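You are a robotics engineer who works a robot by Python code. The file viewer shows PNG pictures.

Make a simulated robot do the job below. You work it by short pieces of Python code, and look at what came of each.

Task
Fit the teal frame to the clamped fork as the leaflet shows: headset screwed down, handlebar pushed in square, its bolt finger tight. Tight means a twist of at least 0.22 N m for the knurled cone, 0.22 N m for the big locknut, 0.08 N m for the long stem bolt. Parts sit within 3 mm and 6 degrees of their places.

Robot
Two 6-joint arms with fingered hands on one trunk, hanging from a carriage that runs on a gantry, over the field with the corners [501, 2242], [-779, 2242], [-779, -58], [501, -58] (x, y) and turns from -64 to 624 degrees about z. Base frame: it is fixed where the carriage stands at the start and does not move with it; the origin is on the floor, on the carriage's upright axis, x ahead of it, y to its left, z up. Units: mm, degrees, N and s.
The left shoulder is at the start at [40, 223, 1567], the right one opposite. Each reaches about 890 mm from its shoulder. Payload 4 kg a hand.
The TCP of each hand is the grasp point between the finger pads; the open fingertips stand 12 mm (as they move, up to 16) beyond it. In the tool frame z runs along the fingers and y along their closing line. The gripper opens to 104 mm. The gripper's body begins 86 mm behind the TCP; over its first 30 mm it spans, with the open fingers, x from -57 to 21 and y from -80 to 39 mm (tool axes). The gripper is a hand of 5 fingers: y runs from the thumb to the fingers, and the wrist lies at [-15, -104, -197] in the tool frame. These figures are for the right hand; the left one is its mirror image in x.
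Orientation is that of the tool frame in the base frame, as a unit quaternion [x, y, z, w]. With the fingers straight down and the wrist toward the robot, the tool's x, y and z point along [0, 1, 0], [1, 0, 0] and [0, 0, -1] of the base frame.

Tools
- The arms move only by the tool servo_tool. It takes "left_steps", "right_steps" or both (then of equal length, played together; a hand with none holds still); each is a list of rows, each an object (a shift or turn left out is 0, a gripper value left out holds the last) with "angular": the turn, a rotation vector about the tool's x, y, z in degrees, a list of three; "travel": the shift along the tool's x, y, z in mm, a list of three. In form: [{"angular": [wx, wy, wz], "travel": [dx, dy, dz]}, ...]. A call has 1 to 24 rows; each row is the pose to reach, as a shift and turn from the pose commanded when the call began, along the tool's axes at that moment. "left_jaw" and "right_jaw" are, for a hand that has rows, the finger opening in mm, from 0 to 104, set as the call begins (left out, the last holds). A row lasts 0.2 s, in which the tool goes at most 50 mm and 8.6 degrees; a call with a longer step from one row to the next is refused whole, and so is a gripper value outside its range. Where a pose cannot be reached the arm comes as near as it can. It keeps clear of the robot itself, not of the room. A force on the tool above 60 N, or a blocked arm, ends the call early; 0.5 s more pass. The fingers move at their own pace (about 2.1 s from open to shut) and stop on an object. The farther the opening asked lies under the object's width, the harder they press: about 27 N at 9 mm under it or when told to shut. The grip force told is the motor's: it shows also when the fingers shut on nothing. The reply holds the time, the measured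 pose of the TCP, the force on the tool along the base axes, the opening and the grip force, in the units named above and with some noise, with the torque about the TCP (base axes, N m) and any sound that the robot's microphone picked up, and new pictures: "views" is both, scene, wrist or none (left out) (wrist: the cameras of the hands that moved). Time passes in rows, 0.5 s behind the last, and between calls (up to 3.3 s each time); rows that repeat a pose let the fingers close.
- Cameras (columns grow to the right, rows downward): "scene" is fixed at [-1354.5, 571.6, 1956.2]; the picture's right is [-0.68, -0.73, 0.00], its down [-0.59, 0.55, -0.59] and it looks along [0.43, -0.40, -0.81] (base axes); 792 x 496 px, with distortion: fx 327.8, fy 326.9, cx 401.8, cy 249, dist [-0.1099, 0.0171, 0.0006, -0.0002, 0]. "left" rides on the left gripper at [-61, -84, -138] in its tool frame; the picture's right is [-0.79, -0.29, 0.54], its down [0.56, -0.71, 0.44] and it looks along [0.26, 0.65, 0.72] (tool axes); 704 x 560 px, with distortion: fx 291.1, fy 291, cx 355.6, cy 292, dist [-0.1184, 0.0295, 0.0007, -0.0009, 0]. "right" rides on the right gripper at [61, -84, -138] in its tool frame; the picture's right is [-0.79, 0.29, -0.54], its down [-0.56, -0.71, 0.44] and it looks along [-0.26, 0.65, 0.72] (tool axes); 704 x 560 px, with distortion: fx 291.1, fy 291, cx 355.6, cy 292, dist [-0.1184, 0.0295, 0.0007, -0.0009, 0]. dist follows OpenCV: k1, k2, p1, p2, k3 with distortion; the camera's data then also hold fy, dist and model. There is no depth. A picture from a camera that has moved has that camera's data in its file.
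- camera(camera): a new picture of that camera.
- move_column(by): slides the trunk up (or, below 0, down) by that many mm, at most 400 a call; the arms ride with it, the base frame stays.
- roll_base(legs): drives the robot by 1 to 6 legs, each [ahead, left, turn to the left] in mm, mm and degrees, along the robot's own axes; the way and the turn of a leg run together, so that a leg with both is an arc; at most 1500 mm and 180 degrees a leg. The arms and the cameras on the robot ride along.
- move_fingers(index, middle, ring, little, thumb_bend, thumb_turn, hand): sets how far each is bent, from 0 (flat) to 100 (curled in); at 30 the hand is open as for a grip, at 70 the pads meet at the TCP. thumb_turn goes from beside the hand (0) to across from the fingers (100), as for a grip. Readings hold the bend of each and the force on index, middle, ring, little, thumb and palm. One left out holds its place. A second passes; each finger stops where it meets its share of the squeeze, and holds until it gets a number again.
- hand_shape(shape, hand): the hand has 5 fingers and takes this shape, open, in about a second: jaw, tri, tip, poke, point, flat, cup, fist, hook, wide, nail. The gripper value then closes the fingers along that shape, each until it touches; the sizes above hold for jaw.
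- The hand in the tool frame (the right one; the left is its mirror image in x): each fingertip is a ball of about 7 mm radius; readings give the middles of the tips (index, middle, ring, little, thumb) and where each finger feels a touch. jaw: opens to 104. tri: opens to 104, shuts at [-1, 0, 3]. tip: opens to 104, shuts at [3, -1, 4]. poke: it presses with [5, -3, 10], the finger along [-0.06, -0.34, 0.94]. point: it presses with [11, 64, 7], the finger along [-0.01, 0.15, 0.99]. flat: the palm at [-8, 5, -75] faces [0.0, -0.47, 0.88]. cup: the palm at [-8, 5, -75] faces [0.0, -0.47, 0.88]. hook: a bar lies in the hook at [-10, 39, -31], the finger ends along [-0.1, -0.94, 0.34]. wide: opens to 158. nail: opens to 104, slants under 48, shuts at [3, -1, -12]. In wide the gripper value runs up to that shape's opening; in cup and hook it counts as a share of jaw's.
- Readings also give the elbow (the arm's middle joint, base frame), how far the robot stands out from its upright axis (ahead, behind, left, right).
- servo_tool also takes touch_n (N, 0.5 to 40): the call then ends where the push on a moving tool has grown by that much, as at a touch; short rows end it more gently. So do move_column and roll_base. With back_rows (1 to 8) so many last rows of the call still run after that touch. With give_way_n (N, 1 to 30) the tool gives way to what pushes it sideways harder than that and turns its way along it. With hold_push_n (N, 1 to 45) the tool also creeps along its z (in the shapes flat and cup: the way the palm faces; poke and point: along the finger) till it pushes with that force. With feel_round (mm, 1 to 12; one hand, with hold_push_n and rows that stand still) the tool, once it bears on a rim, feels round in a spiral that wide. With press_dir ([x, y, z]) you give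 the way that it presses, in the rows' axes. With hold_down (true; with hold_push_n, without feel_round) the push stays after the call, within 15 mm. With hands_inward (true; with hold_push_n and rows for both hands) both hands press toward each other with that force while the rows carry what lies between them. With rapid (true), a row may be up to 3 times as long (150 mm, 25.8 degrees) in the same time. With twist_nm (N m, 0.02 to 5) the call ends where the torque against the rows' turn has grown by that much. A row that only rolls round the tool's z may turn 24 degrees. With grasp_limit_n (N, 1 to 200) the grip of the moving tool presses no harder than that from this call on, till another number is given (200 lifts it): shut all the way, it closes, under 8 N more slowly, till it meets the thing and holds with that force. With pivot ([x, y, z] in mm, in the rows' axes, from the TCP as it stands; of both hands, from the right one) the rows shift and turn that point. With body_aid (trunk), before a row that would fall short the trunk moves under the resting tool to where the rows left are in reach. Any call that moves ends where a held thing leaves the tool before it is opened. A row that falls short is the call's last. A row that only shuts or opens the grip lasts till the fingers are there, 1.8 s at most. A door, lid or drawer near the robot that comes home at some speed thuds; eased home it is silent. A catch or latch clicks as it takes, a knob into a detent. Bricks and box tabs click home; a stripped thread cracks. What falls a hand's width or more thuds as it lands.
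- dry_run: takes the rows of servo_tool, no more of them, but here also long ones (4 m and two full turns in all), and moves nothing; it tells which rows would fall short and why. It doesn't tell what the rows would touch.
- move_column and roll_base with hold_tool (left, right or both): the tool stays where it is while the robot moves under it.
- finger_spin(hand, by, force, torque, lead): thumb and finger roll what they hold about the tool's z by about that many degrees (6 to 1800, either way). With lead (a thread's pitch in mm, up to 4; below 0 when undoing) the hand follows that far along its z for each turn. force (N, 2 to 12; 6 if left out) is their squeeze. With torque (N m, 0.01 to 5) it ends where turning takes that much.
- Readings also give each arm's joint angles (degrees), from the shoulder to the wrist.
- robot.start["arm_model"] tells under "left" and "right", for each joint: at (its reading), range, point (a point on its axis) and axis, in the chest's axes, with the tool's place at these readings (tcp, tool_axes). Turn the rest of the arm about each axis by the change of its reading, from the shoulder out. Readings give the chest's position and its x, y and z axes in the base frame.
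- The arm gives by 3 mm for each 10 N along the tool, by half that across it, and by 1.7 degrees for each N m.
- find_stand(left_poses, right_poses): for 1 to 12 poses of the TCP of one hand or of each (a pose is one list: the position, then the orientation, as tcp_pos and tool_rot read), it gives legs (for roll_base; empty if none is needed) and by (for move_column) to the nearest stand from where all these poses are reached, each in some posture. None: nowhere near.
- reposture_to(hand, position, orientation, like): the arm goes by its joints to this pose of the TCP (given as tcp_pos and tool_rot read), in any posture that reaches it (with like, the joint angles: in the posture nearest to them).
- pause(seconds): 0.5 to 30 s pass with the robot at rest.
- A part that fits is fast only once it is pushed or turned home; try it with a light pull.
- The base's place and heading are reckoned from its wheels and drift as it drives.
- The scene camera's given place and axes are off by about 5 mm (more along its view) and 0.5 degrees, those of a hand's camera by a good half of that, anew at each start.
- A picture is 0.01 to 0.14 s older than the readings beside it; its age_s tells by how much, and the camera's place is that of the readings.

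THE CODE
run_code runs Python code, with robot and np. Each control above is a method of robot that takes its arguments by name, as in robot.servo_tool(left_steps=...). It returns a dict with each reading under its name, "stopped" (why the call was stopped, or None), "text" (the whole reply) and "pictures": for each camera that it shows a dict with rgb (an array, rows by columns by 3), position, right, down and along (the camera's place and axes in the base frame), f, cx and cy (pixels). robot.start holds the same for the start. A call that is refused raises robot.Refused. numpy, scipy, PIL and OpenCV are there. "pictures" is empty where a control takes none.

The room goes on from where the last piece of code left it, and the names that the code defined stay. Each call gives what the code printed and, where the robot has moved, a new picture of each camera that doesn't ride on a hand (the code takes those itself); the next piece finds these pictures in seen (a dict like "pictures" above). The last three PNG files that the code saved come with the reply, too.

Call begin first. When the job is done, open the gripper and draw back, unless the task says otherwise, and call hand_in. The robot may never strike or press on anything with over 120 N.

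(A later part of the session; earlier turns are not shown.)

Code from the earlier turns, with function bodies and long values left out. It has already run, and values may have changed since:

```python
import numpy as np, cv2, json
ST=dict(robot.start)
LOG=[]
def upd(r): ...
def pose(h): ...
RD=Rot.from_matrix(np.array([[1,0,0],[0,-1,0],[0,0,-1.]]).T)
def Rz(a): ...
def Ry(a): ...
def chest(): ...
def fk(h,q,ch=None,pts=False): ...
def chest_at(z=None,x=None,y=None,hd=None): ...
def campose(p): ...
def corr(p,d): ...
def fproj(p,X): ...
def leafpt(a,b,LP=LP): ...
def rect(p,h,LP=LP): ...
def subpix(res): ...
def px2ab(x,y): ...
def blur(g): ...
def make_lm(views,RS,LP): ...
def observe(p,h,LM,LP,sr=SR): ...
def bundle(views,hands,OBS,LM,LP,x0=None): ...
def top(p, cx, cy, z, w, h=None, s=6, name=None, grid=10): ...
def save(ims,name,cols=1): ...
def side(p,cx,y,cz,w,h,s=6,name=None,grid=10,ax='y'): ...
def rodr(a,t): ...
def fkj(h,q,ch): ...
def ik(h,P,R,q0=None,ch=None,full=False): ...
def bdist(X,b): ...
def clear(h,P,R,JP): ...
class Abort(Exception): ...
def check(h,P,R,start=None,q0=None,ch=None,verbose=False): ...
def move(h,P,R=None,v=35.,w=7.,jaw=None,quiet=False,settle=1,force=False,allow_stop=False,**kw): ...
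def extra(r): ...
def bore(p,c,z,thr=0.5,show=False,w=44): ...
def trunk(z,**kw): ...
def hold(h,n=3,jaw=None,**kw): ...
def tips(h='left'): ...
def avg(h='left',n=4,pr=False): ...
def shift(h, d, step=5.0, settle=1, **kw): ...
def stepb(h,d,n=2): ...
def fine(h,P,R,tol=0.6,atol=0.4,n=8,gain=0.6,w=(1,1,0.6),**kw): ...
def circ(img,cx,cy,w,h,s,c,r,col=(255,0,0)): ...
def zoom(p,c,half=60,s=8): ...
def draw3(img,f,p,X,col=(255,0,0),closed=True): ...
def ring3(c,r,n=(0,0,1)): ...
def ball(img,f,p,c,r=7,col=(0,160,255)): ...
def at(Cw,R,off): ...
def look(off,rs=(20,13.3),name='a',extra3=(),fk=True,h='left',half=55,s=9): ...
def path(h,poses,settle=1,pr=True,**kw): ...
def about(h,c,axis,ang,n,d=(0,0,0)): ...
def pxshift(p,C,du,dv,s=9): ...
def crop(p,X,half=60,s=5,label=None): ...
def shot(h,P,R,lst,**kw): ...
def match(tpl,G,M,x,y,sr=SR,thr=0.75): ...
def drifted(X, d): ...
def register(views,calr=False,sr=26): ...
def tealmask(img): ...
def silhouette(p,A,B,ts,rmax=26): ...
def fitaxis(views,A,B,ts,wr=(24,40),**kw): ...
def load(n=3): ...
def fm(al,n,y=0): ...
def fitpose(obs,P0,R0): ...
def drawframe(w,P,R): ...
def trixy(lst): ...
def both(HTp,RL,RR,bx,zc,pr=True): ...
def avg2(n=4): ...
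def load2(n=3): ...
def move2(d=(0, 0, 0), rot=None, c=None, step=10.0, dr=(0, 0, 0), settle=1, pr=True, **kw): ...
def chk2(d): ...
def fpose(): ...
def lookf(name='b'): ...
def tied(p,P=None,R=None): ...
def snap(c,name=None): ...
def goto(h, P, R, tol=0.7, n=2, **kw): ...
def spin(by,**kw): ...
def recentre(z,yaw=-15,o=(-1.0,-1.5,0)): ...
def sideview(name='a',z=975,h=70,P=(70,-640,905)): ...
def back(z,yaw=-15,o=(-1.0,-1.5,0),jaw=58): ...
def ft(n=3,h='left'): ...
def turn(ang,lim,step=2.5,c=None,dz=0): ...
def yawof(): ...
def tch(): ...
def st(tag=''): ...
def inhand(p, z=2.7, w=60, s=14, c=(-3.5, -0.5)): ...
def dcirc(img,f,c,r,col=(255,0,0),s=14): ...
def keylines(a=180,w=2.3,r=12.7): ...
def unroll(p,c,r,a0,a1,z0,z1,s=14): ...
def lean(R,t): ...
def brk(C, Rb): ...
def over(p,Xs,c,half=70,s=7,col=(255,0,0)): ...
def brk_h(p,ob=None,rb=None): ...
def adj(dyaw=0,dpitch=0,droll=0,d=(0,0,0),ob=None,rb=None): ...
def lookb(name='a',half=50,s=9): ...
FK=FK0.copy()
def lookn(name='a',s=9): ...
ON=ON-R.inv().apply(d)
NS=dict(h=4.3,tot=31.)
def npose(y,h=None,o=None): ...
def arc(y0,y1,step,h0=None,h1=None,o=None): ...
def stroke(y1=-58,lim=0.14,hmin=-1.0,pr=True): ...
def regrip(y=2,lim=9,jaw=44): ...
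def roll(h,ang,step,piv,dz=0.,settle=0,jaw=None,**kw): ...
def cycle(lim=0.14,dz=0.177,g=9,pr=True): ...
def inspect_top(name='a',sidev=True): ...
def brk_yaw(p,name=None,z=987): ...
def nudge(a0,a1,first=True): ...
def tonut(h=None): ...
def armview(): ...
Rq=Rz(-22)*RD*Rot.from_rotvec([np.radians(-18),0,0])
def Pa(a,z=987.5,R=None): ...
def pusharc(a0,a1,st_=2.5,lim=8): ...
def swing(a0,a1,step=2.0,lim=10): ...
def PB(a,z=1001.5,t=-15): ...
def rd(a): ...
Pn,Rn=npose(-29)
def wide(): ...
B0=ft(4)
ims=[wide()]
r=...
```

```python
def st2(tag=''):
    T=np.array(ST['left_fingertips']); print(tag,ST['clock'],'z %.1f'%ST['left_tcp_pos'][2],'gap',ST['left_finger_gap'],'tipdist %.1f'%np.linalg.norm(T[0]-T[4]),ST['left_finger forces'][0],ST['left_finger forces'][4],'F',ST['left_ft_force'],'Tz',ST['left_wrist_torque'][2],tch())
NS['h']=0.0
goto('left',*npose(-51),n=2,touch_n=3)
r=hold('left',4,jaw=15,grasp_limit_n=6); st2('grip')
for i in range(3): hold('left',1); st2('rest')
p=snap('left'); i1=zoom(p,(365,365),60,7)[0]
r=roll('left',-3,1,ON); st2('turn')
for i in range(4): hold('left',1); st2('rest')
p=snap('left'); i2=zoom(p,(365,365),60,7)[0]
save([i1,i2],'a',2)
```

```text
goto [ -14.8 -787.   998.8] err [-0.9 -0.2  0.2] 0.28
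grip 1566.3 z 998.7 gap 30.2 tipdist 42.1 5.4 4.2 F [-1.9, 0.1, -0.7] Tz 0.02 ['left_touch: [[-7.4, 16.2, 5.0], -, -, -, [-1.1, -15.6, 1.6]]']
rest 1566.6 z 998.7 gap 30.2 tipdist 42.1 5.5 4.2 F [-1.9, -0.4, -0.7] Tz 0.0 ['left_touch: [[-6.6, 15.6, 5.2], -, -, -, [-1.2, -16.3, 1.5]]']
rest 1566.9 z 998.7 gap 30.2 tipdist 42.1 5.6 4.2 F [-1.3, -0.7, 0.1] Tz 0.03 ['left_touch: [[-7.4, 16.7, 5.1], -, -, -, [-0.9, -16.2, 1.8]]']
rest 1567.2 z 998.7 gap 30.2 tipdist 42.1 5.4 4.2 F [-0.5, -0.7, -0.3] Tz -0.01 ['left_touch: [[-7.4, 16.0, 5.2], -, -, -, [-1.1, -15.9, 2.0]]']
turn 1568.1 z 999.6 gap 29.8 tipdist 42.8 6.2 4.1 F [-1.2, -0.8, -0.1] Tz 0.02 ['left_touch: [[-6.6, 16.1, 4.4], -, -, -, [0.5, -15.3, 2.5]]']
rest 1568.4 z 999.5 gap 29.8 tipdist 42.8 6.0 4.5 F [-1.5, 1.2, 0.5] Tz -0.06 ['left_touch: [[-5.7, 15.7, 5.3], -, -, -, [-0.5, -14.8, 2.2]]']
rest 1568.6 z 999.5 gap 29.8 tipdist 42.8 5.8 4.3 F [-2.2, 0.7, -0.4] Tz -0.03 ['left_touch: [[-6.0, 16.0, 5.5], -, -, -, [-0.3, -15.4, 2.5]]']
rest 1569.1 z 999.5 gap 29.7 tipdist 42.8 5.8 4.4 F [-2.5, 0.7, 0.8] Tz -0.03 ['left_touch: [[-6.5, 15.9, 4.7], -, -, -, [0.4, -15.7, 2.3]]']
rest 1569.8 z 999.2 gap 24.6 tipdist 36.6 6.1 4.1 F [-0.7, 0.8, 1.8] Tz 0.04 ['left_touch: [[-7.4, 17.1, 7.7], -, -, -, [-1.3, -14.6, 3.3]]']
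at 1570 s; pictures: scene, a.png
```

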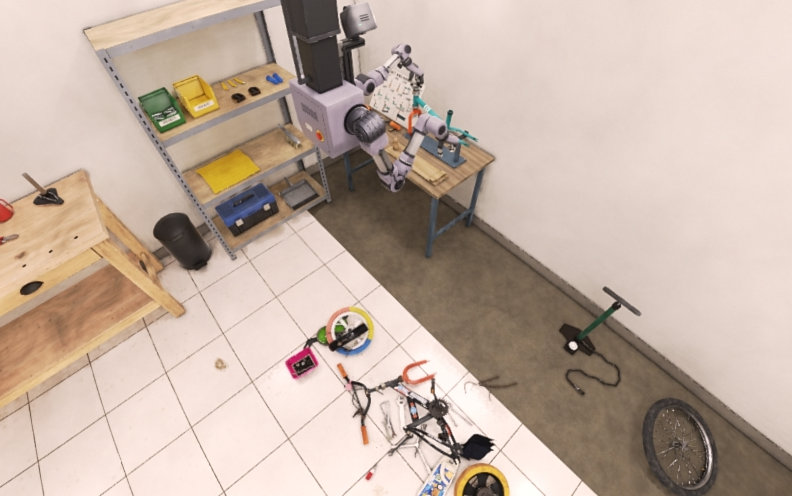

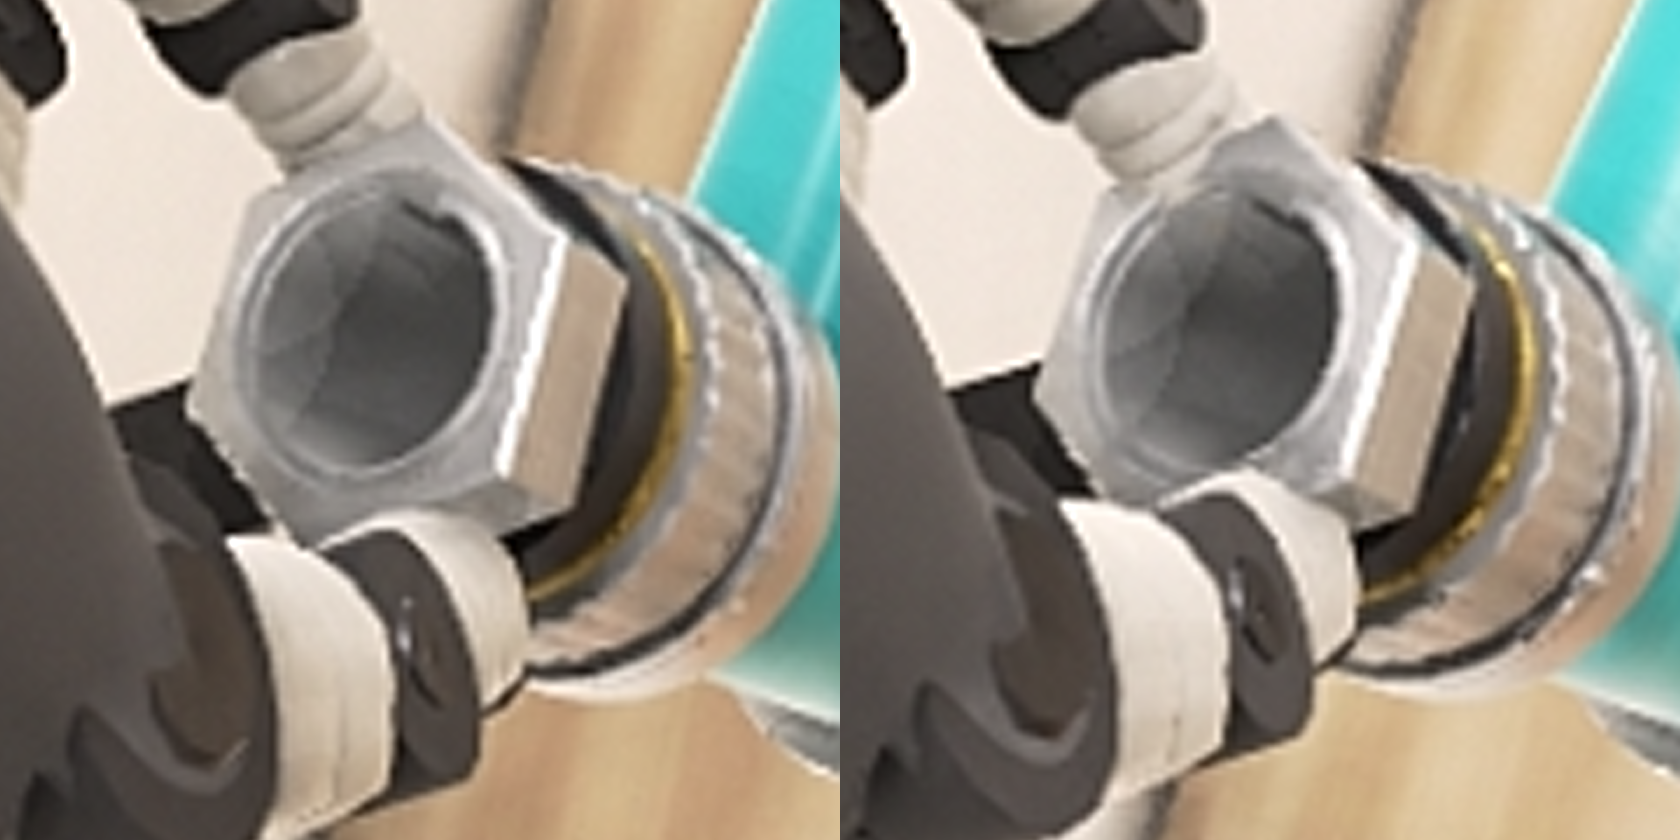

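```python
hold('left',3,jaw=44)
NS['h']=2.2
goto('left',*npose(-48),n=2,touch_n=3)
ims=[]
def backstroke(ang,g=7):
    r=hold('left',4,jaw=15,grasp_limit_n=g); st2('grip')
    r=roll('left',-ang,6,ON,settle=0,twist_nm=0.25); st2('turned %.0f'%yawof())
    hold('left',2,jaw=44); ims.append(wide())
backstroke(50)
roll('left',60,8,ON,settle=1)
backstroke(60)
save(ims,'a',2)
```

```text
goto [ -17.5 -788.7 1000.8] err [2.  1.7 0.4] 0.13
grip 1574.4 z 1000.1 gap 27.6 tipdist 42.0 5.4 6.7 F [1.2, 1.1, 0.1] Tz 0.0 ['left_touch: [[-6.2, 15.4, 3.5], -, -, -, [-1.0, -17.3, 3.2]]']
turned 2 1576.6 z 1002.2 gap 26.4 tipdist 43.0 5.1 7.9 F [0.5, 2.8, -1.0] Tz -0.05 ['left_touch: [[-6.1, 13.9, 4.6], -, -, -, [-0.8, -17.8, 3.1]]']
grip 1582.2 z 1000.9 gap 28.6 tipdist 41.9 5.4 5.7 F [0.6, 0.8, -0.1] Tz 0.02 ['left_touch: [[-5.8, 14.7, 3.3], -, -, -, [-0.5, -17.9, 2.8]]']
turned 2 1584.6 z 1001.7 gap 29.2 tipdist 41.4 6.2 6.9 F [1.4, 0.0, 0.3] Tz -0.04 ['left_touch: [[-5.8, 15.0, 4.1], -, -, -, [-1.3, -16.4, 2.8]]']
at 1586 s; pictures: scene, a.png
```

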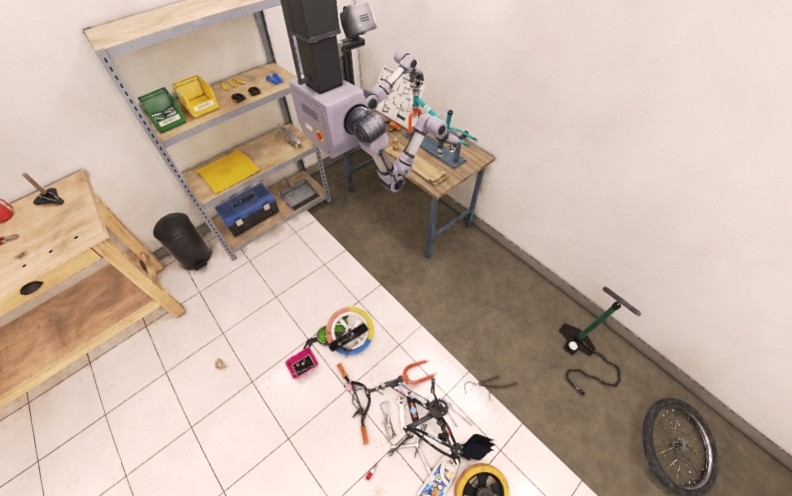

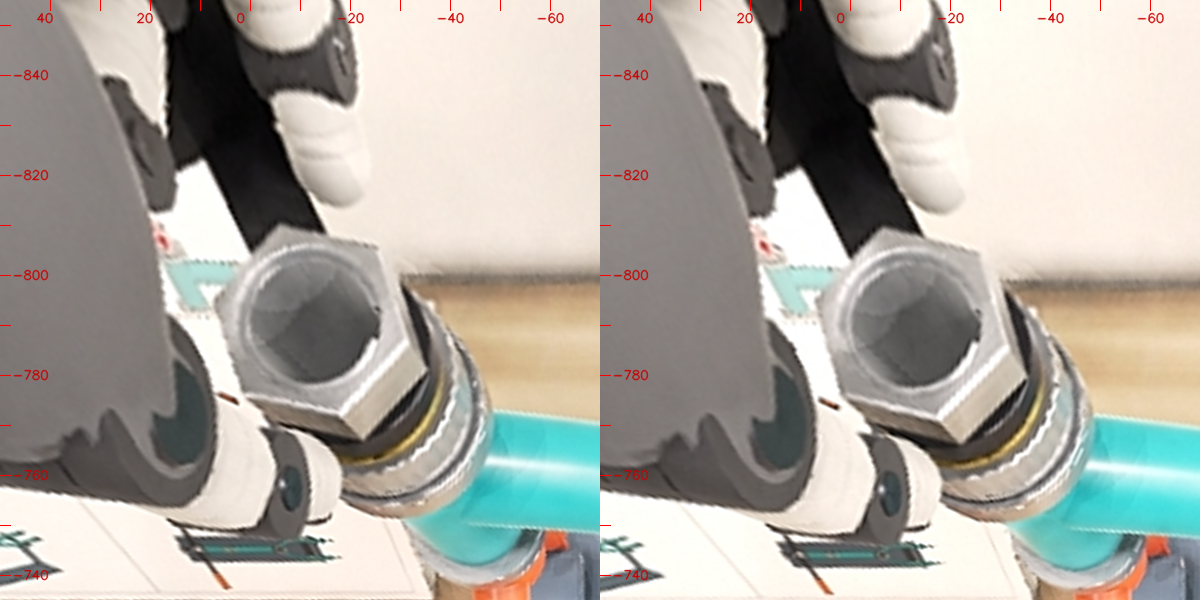

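```python
ims=[]
for i in range(3):
    roll('left',60,8,ON,settle=1); backstroke(60)
r=shift('left',[0,0,50],step=5,touch_n=5)
r=upd(robot.hand_shape(shape='poke',hand='left')); hold('left',3)
oi=np.array(ST['left_fingertips'][0]); print(oi)
def Pa(a,z=998,R=None): return at(np.r_[(FK+Rz(a).apply([55.0,-26.3,0]))[:2],z],Rq if R is None else R,oi)
move('left',Pa(-70,1050),Rq,quiet=True,v=15,w=5)
move('left',Pa(-70,1003),Rq,v=6,quiet=True,touch_n=3,settle=2)
goto('left',Pa(-70),Rq,n=2,touch_n=3)
save([ims[-1],wide()],'a',2); print(tips('left')[0]-FK)
```

```text
grip 1590.2 z 1000.8 gap 26.7 tipdist 42.1 6.8 6.4 F [0.6, -0.1, -0.4] Tz 0.04 ['left_touch: [[-5.8, 14.7, 3.6], -, -, -, [-1.9, -17.6, 3.9]]']
turned 2 1592.7 z 1001.8 gap 26.5 tipdist 42.1 5.8 8.1 F [2.2, 1.4, -0.5] Tz -0.07 ['left_touch: [[-5.7, 15.6, 3.2], -, -, -, [-0.3, -16.9, 2.8]]']
grip 1598.3 z 1001.9 gap 29.6 tipdist 42.2 6.0 5.6 F [-0.2, -0.4, -0.3] Tz -0.03 ['left_touch: [[-6.4, 14.9, 4.0], -, -, -, [-1.1, -16.7, 3.2]]']
turned 2 1600.8 z 1001.8 gap 28.8 tipdist 44.4 6.1 6.7 F [1.0, 0.5, -0.4] Tz -0.03 ['left_touch: [[-6.2, 14.2, 4.1], -, -, -, [-0.2, -17.9, 2.8]]']
grip 1606.3 z 1002.2 gap 26.9 tipdist 42.3 6.0 6.2 F [-0.4, 1.2, 0.3] Tz -0.01 ['left_touch: [[-6.1, 16.3, 3.7], -, -, -, [-0.8, -16.8, 3.4]]']
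turned 2 1608.7 z 1000.5 gap 27.1 tipdist 42.6 5.4 7.5 F [0.8, 1.7, 0.0] Tz -0.01 ['left_touch: [[-5.7, 15.0, 4.2], -, -, -, [-1.6, -17.1, 2.6]]']
left [-14.8, -783.9, 1052.2] F=[1.0, 0.1, 0.1] T=[-0.02, 0.0, -0.01] gap=44.1 ff=[0.1, 0.0, 0.0, 0.2, 0.1, 0.0] stop=None []
[-4.6  0.3  2.5]
goto [ -20.8 -845.7 1000.3] err [ 1.2  1.2 -0. ] 0.30
[ -7.1 -61.9  -2.5]
at 1621 s; pictures: scene, a.png
```

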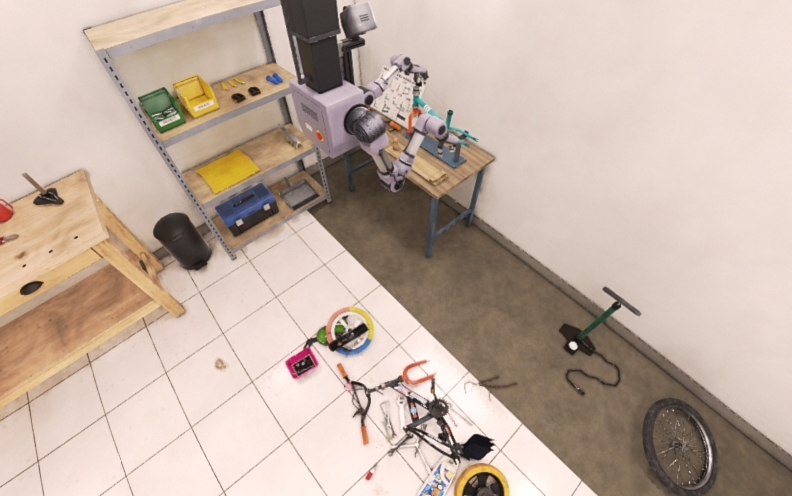

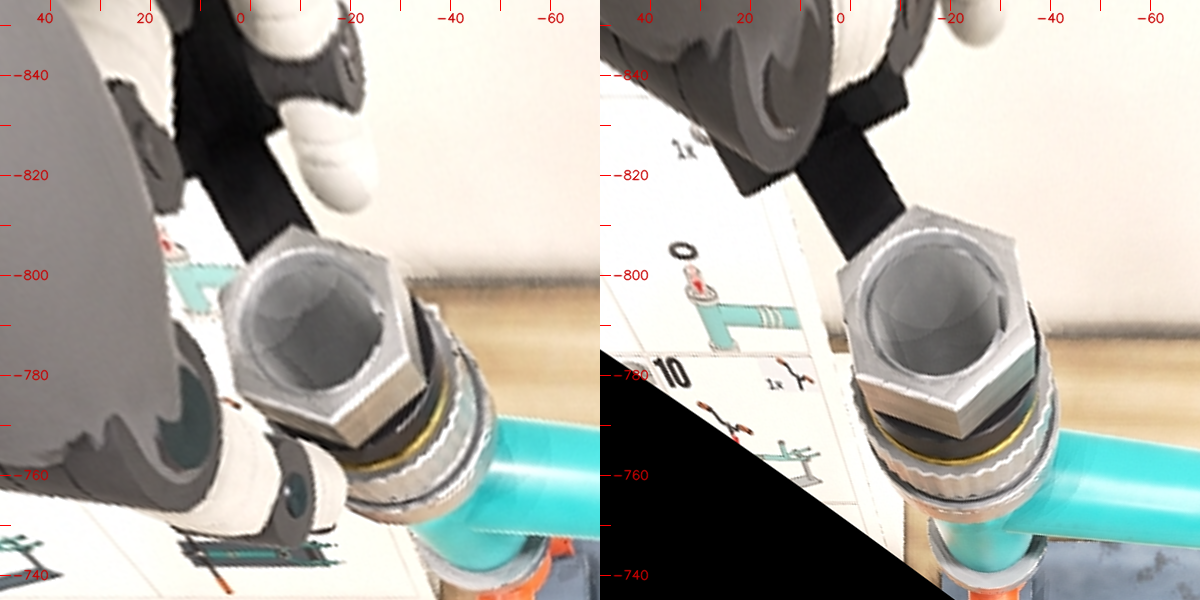

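```python
ims=[]
for a0,a1 in ((-70,-45),(-45,-22),(-22,-2)):
    r=pusharc(a0,a1,lim=5); ims.append(wide())
    if r['stopped']: break
save(ims,'a',len(ims))
```

```text
left [6.9, -840.5, 1001.4] F=[-0.2, 0.6, 0.5] T=[-0.01, 0.0, 0.03] gap=0.0 ff=[0.0, 0.0, 0.0, 0.0, 0.0, 0.0] stop=None []
[] [   2.2 -839.8  999.1]
left [27.7, -828.2, 998.0] F=[-0.1, -0.4, 0.7] T=[0.02, 0.01, -0.02] gap=0.0 ff=[0.0, 0.1, 0.1, 0.0, 0.0, 0.0] stop=None []
[] [  23.  -827.4  995.7]
left [39.7, -812.4, 1002.5] F=[0.5, 0.8, -0.2] T=[0.02, 0.02, 0.0] gap=0.0 ff=[0.0, 0.1, 0.0, 0.0, 0.0, 0.0] stop=None []
[] [  35.  -811.6 1000.2]
at 1628 s; pictures: scene, a.png
```

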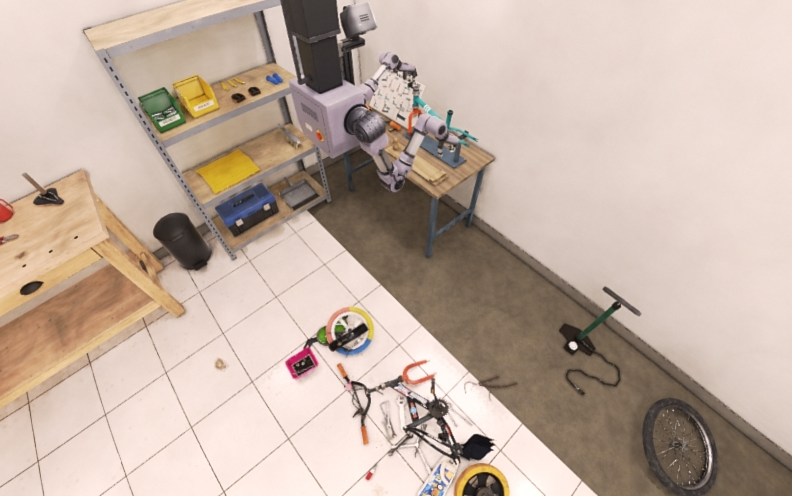

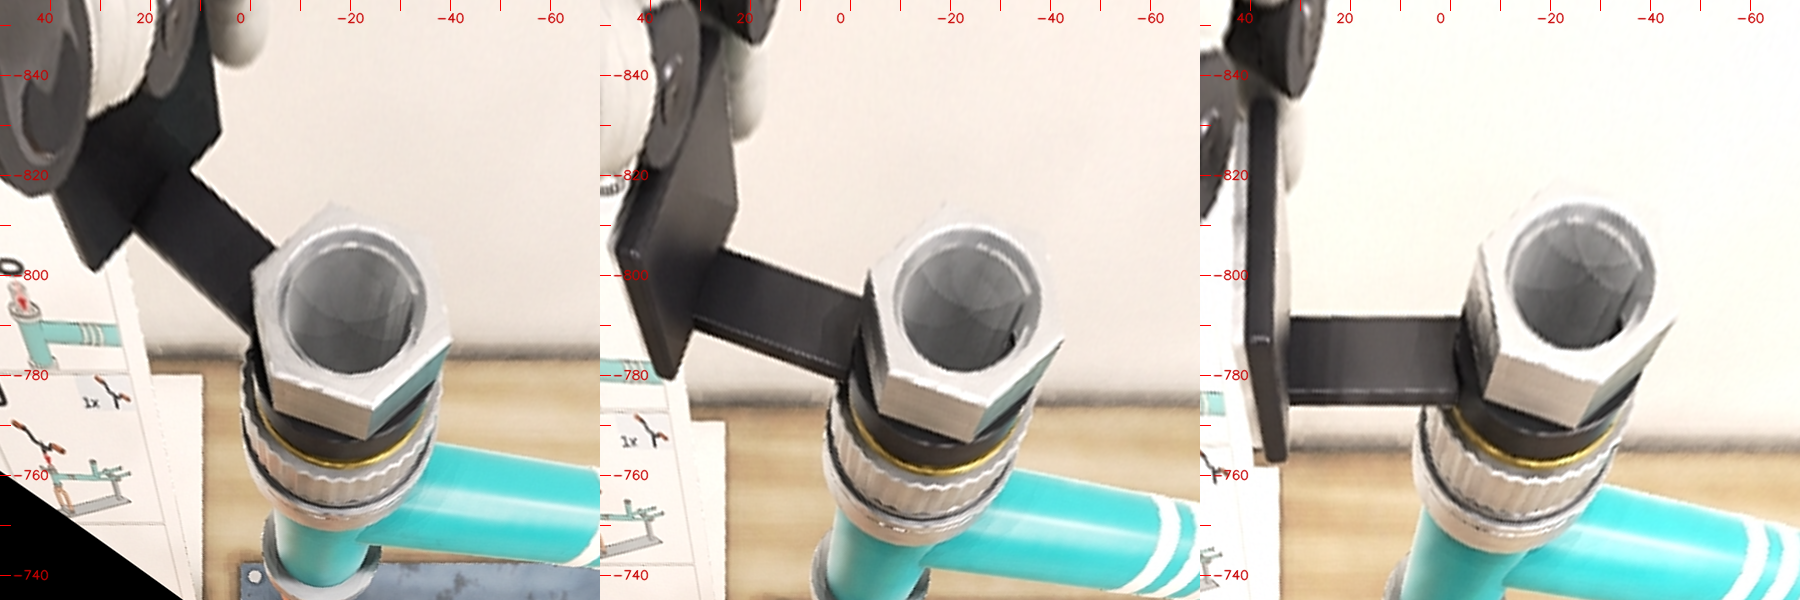

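```python
r=pusharc(-2,-0.5,lim=5)
r=shift('left',[0,-4,50],step=5,touch_n=5)
move('left',[30,-760,1065],RD,quiet=True)
r=upd(robot.hand_shape(shape='tip',hand='left')); hold('left',6,jaw=44,grasp_limit_n=9)
NS['h']=2.8; NS['tot']=0
Pn,Rn=npose(2)
move('left',Pn+[0,0,40],Rn,quiet=True)
move('left',Pn+[0,0,3],Rn,v=8,quiet=True,touch_n=4)
goto('left',Pn,Rn,n=3)
ims=[armview()]
for i in range(3):
    r=cycle(dz=0.1,g=8)
    if r: break
    ims.append(armview())
save(ims,'a',2)
```

```text
left [42.5, -810.4, 999.6] F=[0.0, 1.1, 0.4] T=[-0.04, 0.0, 0.03] gap=0.0 ff=[0.1, 0.1, 0.1, 0.1, 0.0, 0.0] stop=None []
[] [  37.8 -809.7  997.3]
left [42.0, -814.5, 1050.0] F=[-0.5, 0.4, -0.1] T=[-0.02, -0.03, 0.01] gap=0.0 ff=[0.0, 0.1, 0.0, 0.0, 0.0, 0.1] stop=None []
goto [ -14.  -784.3 1002.5] err [ 0.6  0.9 -0.7] 0.53
tot 60 h 2.7 yaw -58 off [-1.4  0.2  0.8] F [-0.5, 2.6, 1.5] Tz 0.0 gap 30.7 31.0 3.2 3.6 None []
tot 120 h 2.6 yaw -58 off [-0.7  0.2  1.8] F [0.9, 0.6, 0.4] Tz 0.01 gap 28.9 28.6 6.1 7.5 None []
tot 180 h 2.5 yaw -58 off [-0.4 -0.7  1.7] F [-1.8, -0.2, 1.1] Tz 0.02 gap 28.5 28.0 7.8 6.5 None []
at 1665 s; pictures: scene, a.png
```

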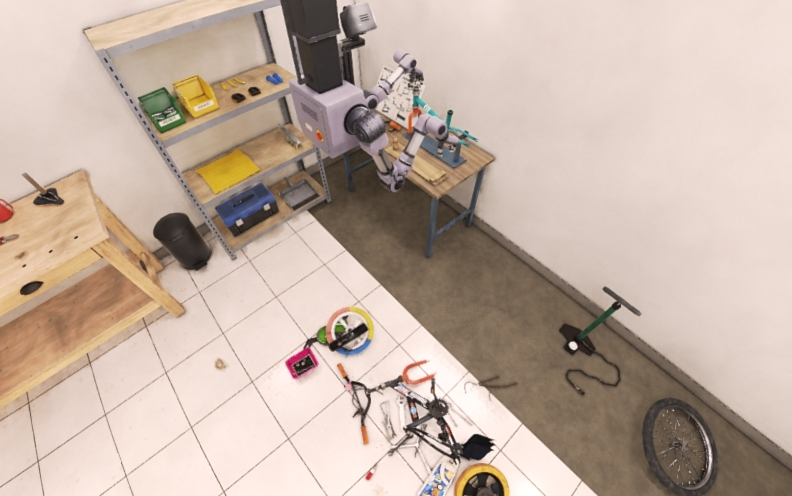

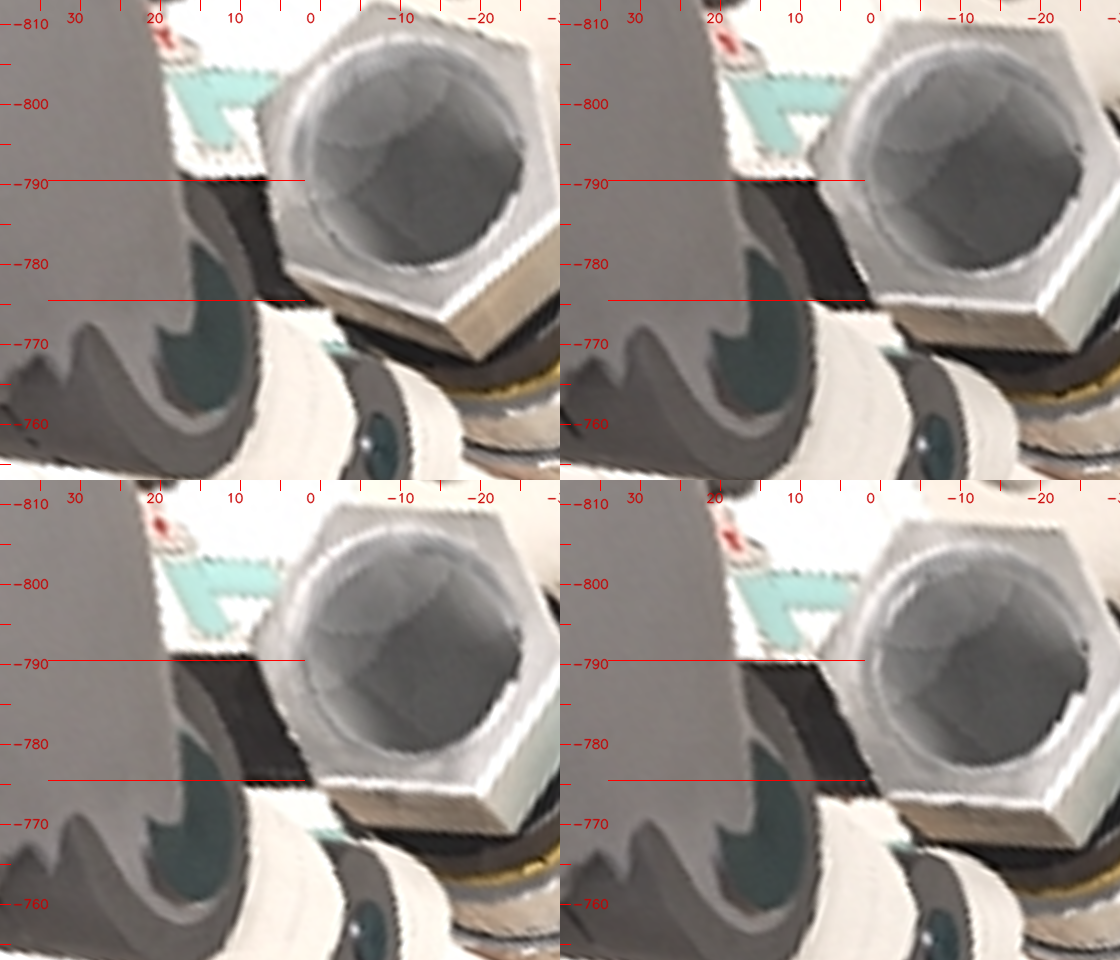

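```python
def armedge(img):
    g=img[60:330,216:236].astype(float).max(2).mean(1); i=np.argmax(g<90); return -813+(60+i)/8
print([round(armedge(i),1) for i in ims])
ims=[]
for i in range(6):
    r=cycle(dz=0.1,g=9)
    if r: break
    ims.append(armview()); e=armedge(ims[-1]); print('edge',round(e,1))
    if e<-793: break
if ims: save(ims,'a',3 if len(ims)>2 else len(ims))
```

```text
[np.float64(-790.6), np.float64(-790.4), np.float64(-791.0), np.float64(-790.0)]
tot 240 h 2.4 yaw -58 off [-1.3  0.9  1.7] F [-2.0, 0.1, 0.9] Tz 0.04 gap 27.4 27.6 9.3 8.0 None []
edge -791.5
tot 300 h 2.3 yaw -58 off [-0.  -0.5  0. ] F [-0.1, 0.3, -0.9] Tz 0.07 gap 29.7 30.2 7.7 7.2 None []
edge -793.1
at 1680 s; pictures: scene, a.png
```

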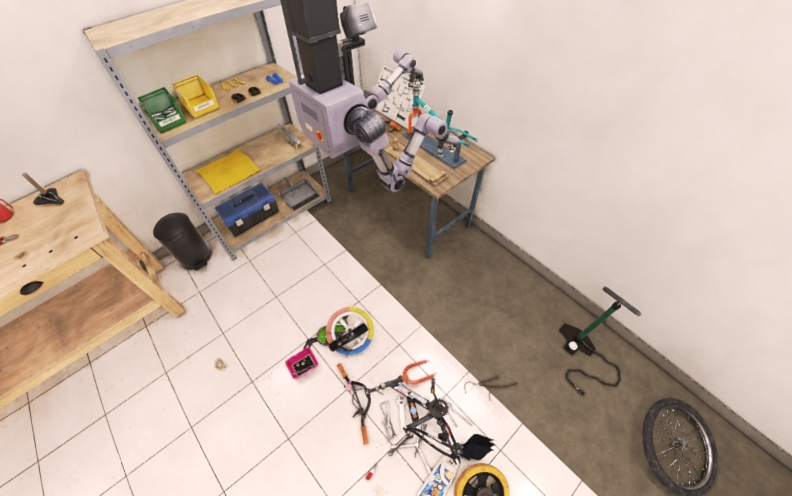

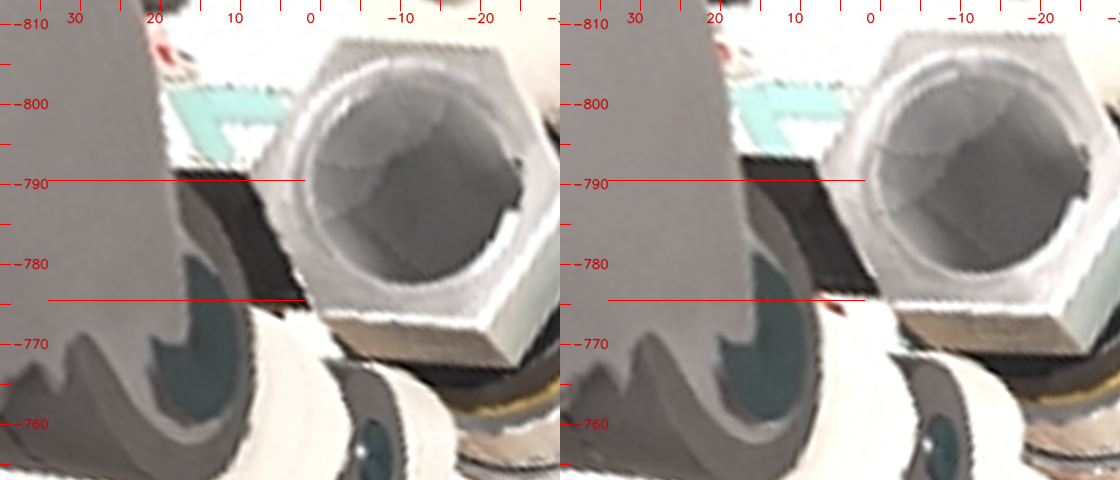

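```python
r=shift('left',[0,0,0.9],step=1); NS['h']+=0.9
def slowcycle(g=12,lim=0.3,n=4,stop=0.3):
    global B0
    B0=ft(3); y0=yawof()
    r=hold('left',4,jaw=12,grasp_limit_n=g); st2('grip'); tq=0
    for i in range(n):
        r=roll('left',60/n,3,ON,settle=0,twist_nm=lim); d=ft(2)-B0; P=pose('left')[0]
        tq=d[5]+np.cross((P-FK)/1000,d[:3])[2]; T=np.array(ST['left_fingertips'])
        print('  yaw %.0f Taxis %.3f'%(yawof(),tq),'F',d[:3].round(1),'z %.1f'%P[2],'tipdist %.1f'%np.linalg.norm(T[0]-T[4]),ST['left_finger forces'][0],ST['left_finger forces'][4],r['stopped'] and 'stop')
        if r['stopped'] or tq>stop: break
    y=yawof(); NS['tot']+=y0-y
    hold('left',3,jaw=44); roll('left',y-2,8,ON,settle=1)
    img=armview(); print('tot %.0f edge %.1f'%(NS['tot'],armedge(img))); return img,tq
ims=[]
for i in range(2):
    img,tq=slowcycle(); ims.append(img)
    if tq>0.12 or armedge(img)<-797: break
save(ims,'a',len(ims))
```

```text
left [-14.4, -784.7, 1001.1] F=[-0.4, 0.2, -0.4] T=[0.01, -0.06, -0.01] gap=45.1 ff=[0.1, 0.1, 0.1, 0.0, 0.0, 0.0] stop=None []
grip 1683.9 z 1001.7 gap 28.3 tipdist 41.9 10.2 11.8 F [0.1, 2.0, -0.4] Tz 0.02 ['left_touch: [[-7.8, 14.8, 3.4], -, -, -, [-0.3, -16.9, 2.9]]']
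  yaw -13 Taxis 0.048 F [-1.   2.6  0.6] z 1001.7 tipdist 41.9 10.6 11.9 None
  yaw -27 Taxis 0.056 F [-1.5  0.1  0.7] z 1001.2 tipdist 41.7 11.5 10.8 None
  yaw -42 Taxis 0.082 F [ 1.5  1.7 -0.3] z 1002.0 tipdist 41.7 10.2 12.1 None
  yaw -57 Taxis 0.125 F [-1.2  1.9 -0.7] z 1002.1 tipdist 41.7 11.4 10.7 None
tot 360 edge -793.9
at 1699 s; pictures: scene, a.png
```

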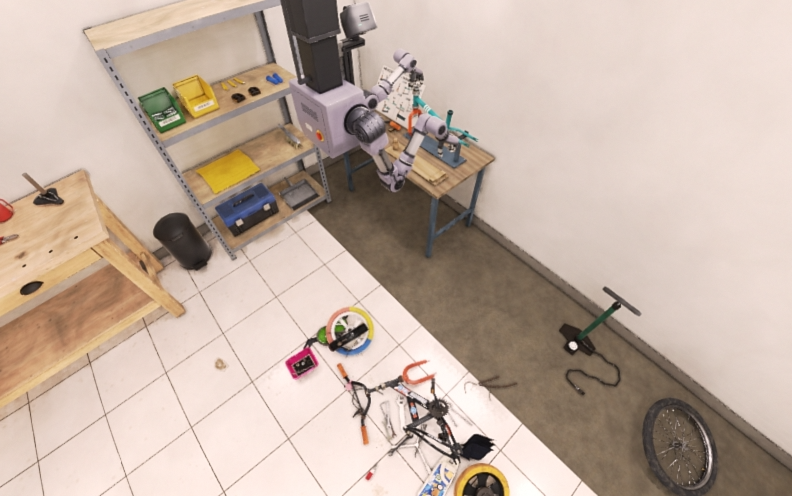

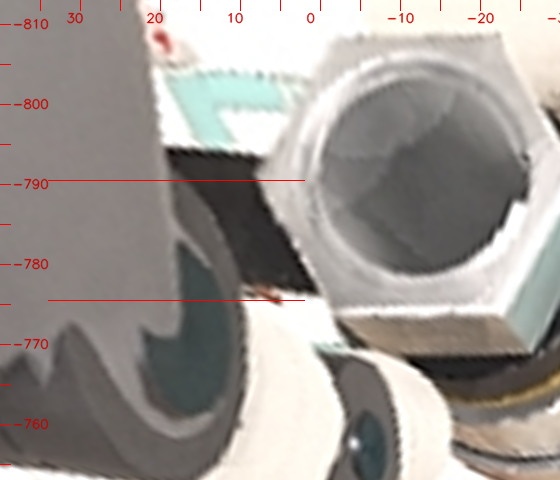

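```python
img,tq=slowcycle(g=18,lim=0.4,n=5,stop=0.36)
save([img],'a')
```

```text
grip 1702.0 z 1002.8 gap 27.0 tipdist 41.8 15.2 15.2 F [-0.1, -0.5, 0.0] Tz 0.09 ['left_touch: [[-6.4, 13.4, 4.6], -, -, -, [0.8, -18.0, 2.2]]']
  yaw -10 Taxis 0.186 F [1.3 0.7 0.5] z 1002.0 tipdist 42.0 15.1 16.6 None
  yaw -22 Taxis 0.211 F [-0.2  0.4  0.5] z 1002.5 tipdist 40.6 17.0 16.7 None
  yaw -34 Taxis 0.243 F [-0.  -0.9 -0.2] z 1002.7 tipdist 41.5 17.9 17.2 None
  yaw -46 Taxis 0.293 F [-0.7  0.9  0.9] z 1003.0 tipdist 41.0 17.7 17.4 None
  yaw -58 Taxis 0.351 F [-0.1  3.   1.2] z 1002.0 tipdist 41.9 18.0 18.3 None
tot 419 edge -794.2
at 1716 s; pictures: scene, a.png
```

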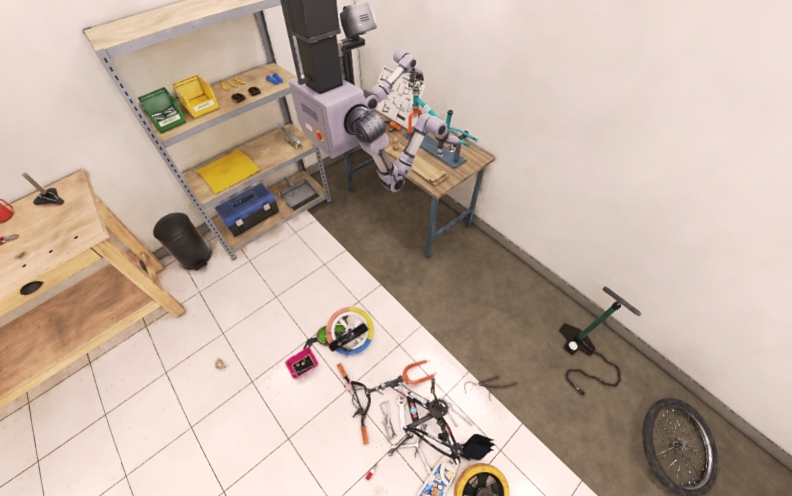

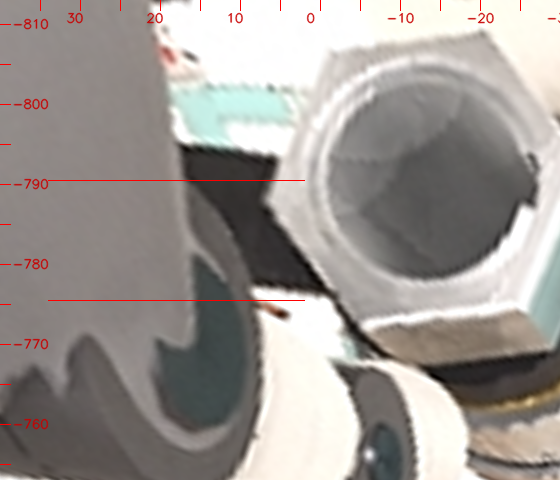

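```python
ims=[]
roll('left',54,8,ON,settle=1)
r=hold('left',4,jaw=12,grasp_limit_n=18); st2('grip')
r=roll('left',-54,4,ON,settle=0); st2('turned %.0f'%yawof())
hold('left',3,jaw=44); ims.append(armview())
for i in range(3):
    roll('left',60,8,ON,settle=1)
    r=hold('left',4,jaw=12,grasp_limit_n=12 if i==0 else 9); r=roll('left',-60,6,ON,settle=0); st2('turned %.0f'%yawof())
    hold('left',3,jaw=44); ims.append(armview())
print([round(armedge(i),1) for i in ims])
r=shift('left',[0,0,50],step=5,touch_n=5)
r=upd(robot.hand_shape(shape='poke',hand='left')); hold('left',3)
move('left',Pa(-14,1050),Rq,quiet=True,v=15,w=5)
move('left',Pa(-14,1003),Rq,v=6,quiet=True,touch_n=3,settle=2)
goto('left',Pa(-14),Rq,n=2,touch_n=3)
p=snap('left'); i1=brk_yaw(p,z=988.3)
r=pusharc(-14,-3,st_=1.2,lim=5)
p=snap('left'); i2=brk_yaw(p,z=988.3)
save([i1,i2],'a')
```

```text
grip 1720.0 z 1001.8 gap 27.8 tipdist 41.6 15.8 16.2 F [0.0, 0.6, -0.8] Tz 0.14 ['left_touch: [[-7.1, 16.1, 4.1], -, -, -, [-0.3, -16.5, 2.8]]']
turned 1 1723.2 z 1001.8 gap 25.9 tipdist 39.6 16.6 17.5 F [1.6, -0.3, 0.2] Tz -0.2 ['left_touch: [[-6.6, 15.2, 4.1], -, -, -, [0.2, -16.4, 2.8]]']
turned 1 1731.2 z 1002.1 gap 27.0 tipdist 41.1 11.0 12.6 F [-0.3, 1.4, 0.2] Tz -0.06 ['left_touch: [[-6.4, 15.0, 4.2], -, -, -, [0.1, -17.0, 3.3]]']
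turned 2 1739.4 z 1002.0 gap 28.5 tipdist 40.8 7.6 8.5 F [3.0, 0.6, -0.3] Tz -0.07 ['left_touch: [[-5.8, 15.3, 3.7], -, -, -, [-0.3, -17.8, 3.1]]']
turned 1 1747.3 z 1002.0 gap 28.4 tipdist 42.1 8.2 9.2 F [-2.0, 1.0, -0.2] Tz -0.06 ['left_touch: [[-5.6, 15.7, 3.9], -, -, -, [-1.9, -17.5, 2.6]]']
[np.float64(-793.8), np.float64(-794.6), np.float64(-793.5), np.float64(-792.8)]
left [-14.1, -784.5, 1052.3] F=[-0.3, -0.4, -1.0] T=[0.01, 0.01, -0.02] gap=44.6 ff=[0.0, 0.0, 0.0, 0.0, 0.0, 0.1] stop=None []
goto [  32.9 -821.3  999.1] err [ 0.4 -1.3  1.1] 0.27
left [39.8, -813.6, 1001.0] F=[-0.2, 0.8, -0.4] T=[-0.02, 0.0, 0.03] gap=0.1 ff=[0.0, 0.0, 0.0, 0.1, 0.0, 0.0] stop=None []
[] [  35.  -812.3  998.1]
at 1762 s; pictures: scene, a.png
```

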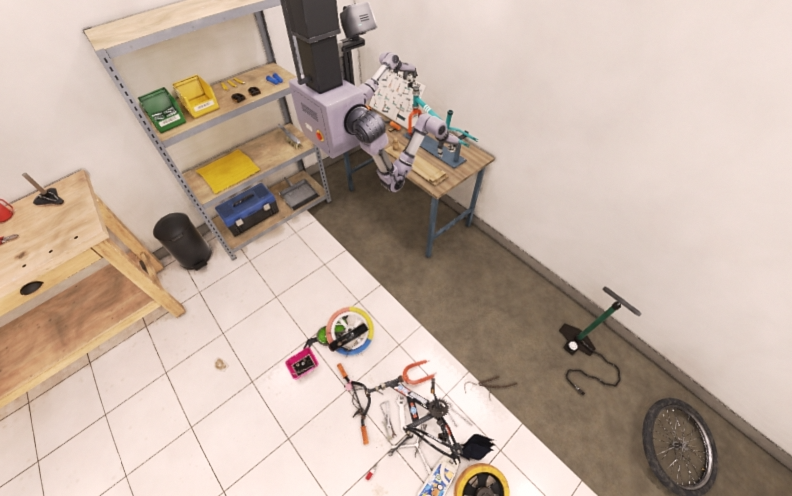

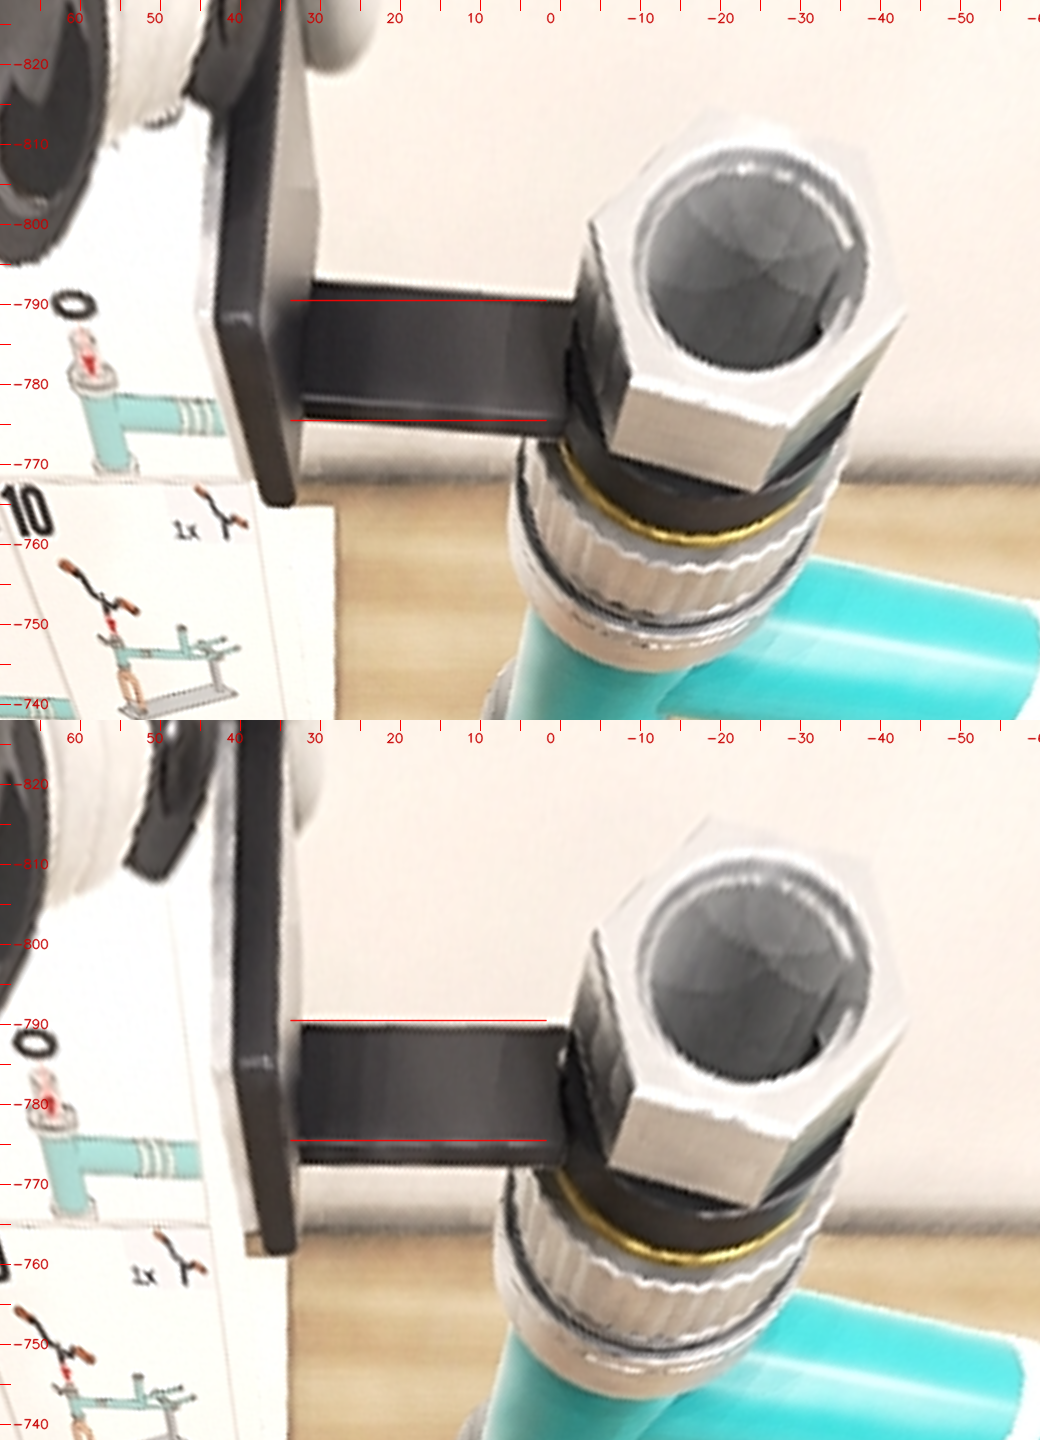

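```python
r=path('left',about('left',FK,[0,0,1],3.6,3),touch_n=5)
p=snap('left'); i2=brk_yaw(p,z=988.3); save([i2],'b')
r=shift('left',[0,-4,50],step=5,touch_n=5)
move('left',[30,-760,1065],RD,quiet=True)
r=upd(robot.hand_shape(shape='tip',hand='left')); hold('left',6,jaw=44,grasp_limit_n=9)
NS['h']=3.2; NS['tot']=0
Pn,Rn=npose(2)
move('left',Pn+[0,0,40],Rn,quiet=True)
move('left',Pn+[0,0,3],Rn,v=8,quiet=True,touch_n=4)
goto('left',Pn,Rn,n=3)
ims=[armview()]
for i in range(2):
    r=cycle(dz=0.0,g=9)
    if r: break
    ims.append(armview())
print([round(armedge(i),1) for i in ims]); save(ims,'a',len(ims))
```

```text
left [41.0, -809.9, 1000.5] F=[-0.2, -0.5, -0.3] T=[0.0, 0.02, 0.0] gap=0.1 ff=[0.0, 0.0, 0.1, 0.1, 0.1, 0.0] stop=None []
left [42.1, -813.6, 1050.6] F=[-0.3, -0.3, 0.0] T=[0.01, 0.02, -0.03] gap=0.1 ff=[0.0, 0.1, 0.0, 0.0, 0.1, 0.0] stop=None []
goto [ -12.3 -783.9 1002. ] err [-1.1  0.5  0.2] 0.23
tot 60 h 3.2 yaw -58 off [-0.5  0.5  1.5] F [-0.3, -1.2, -0.8] Tz 0.03 gap 29.7 28.1 7.7 6.2 None []
tot 120 h 3.2 yaw -58 off [-0.9  0.   1.4] F [-2.1, -0.4, -1.2] Tz 0.03 gap 28.5 28.4 9.2 6.9 None []
[np.float64(-790.0), np.float64(-790.9), np.float64(-790.6)]
at 1791 s; pictures: scene, b.png, a.png
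```

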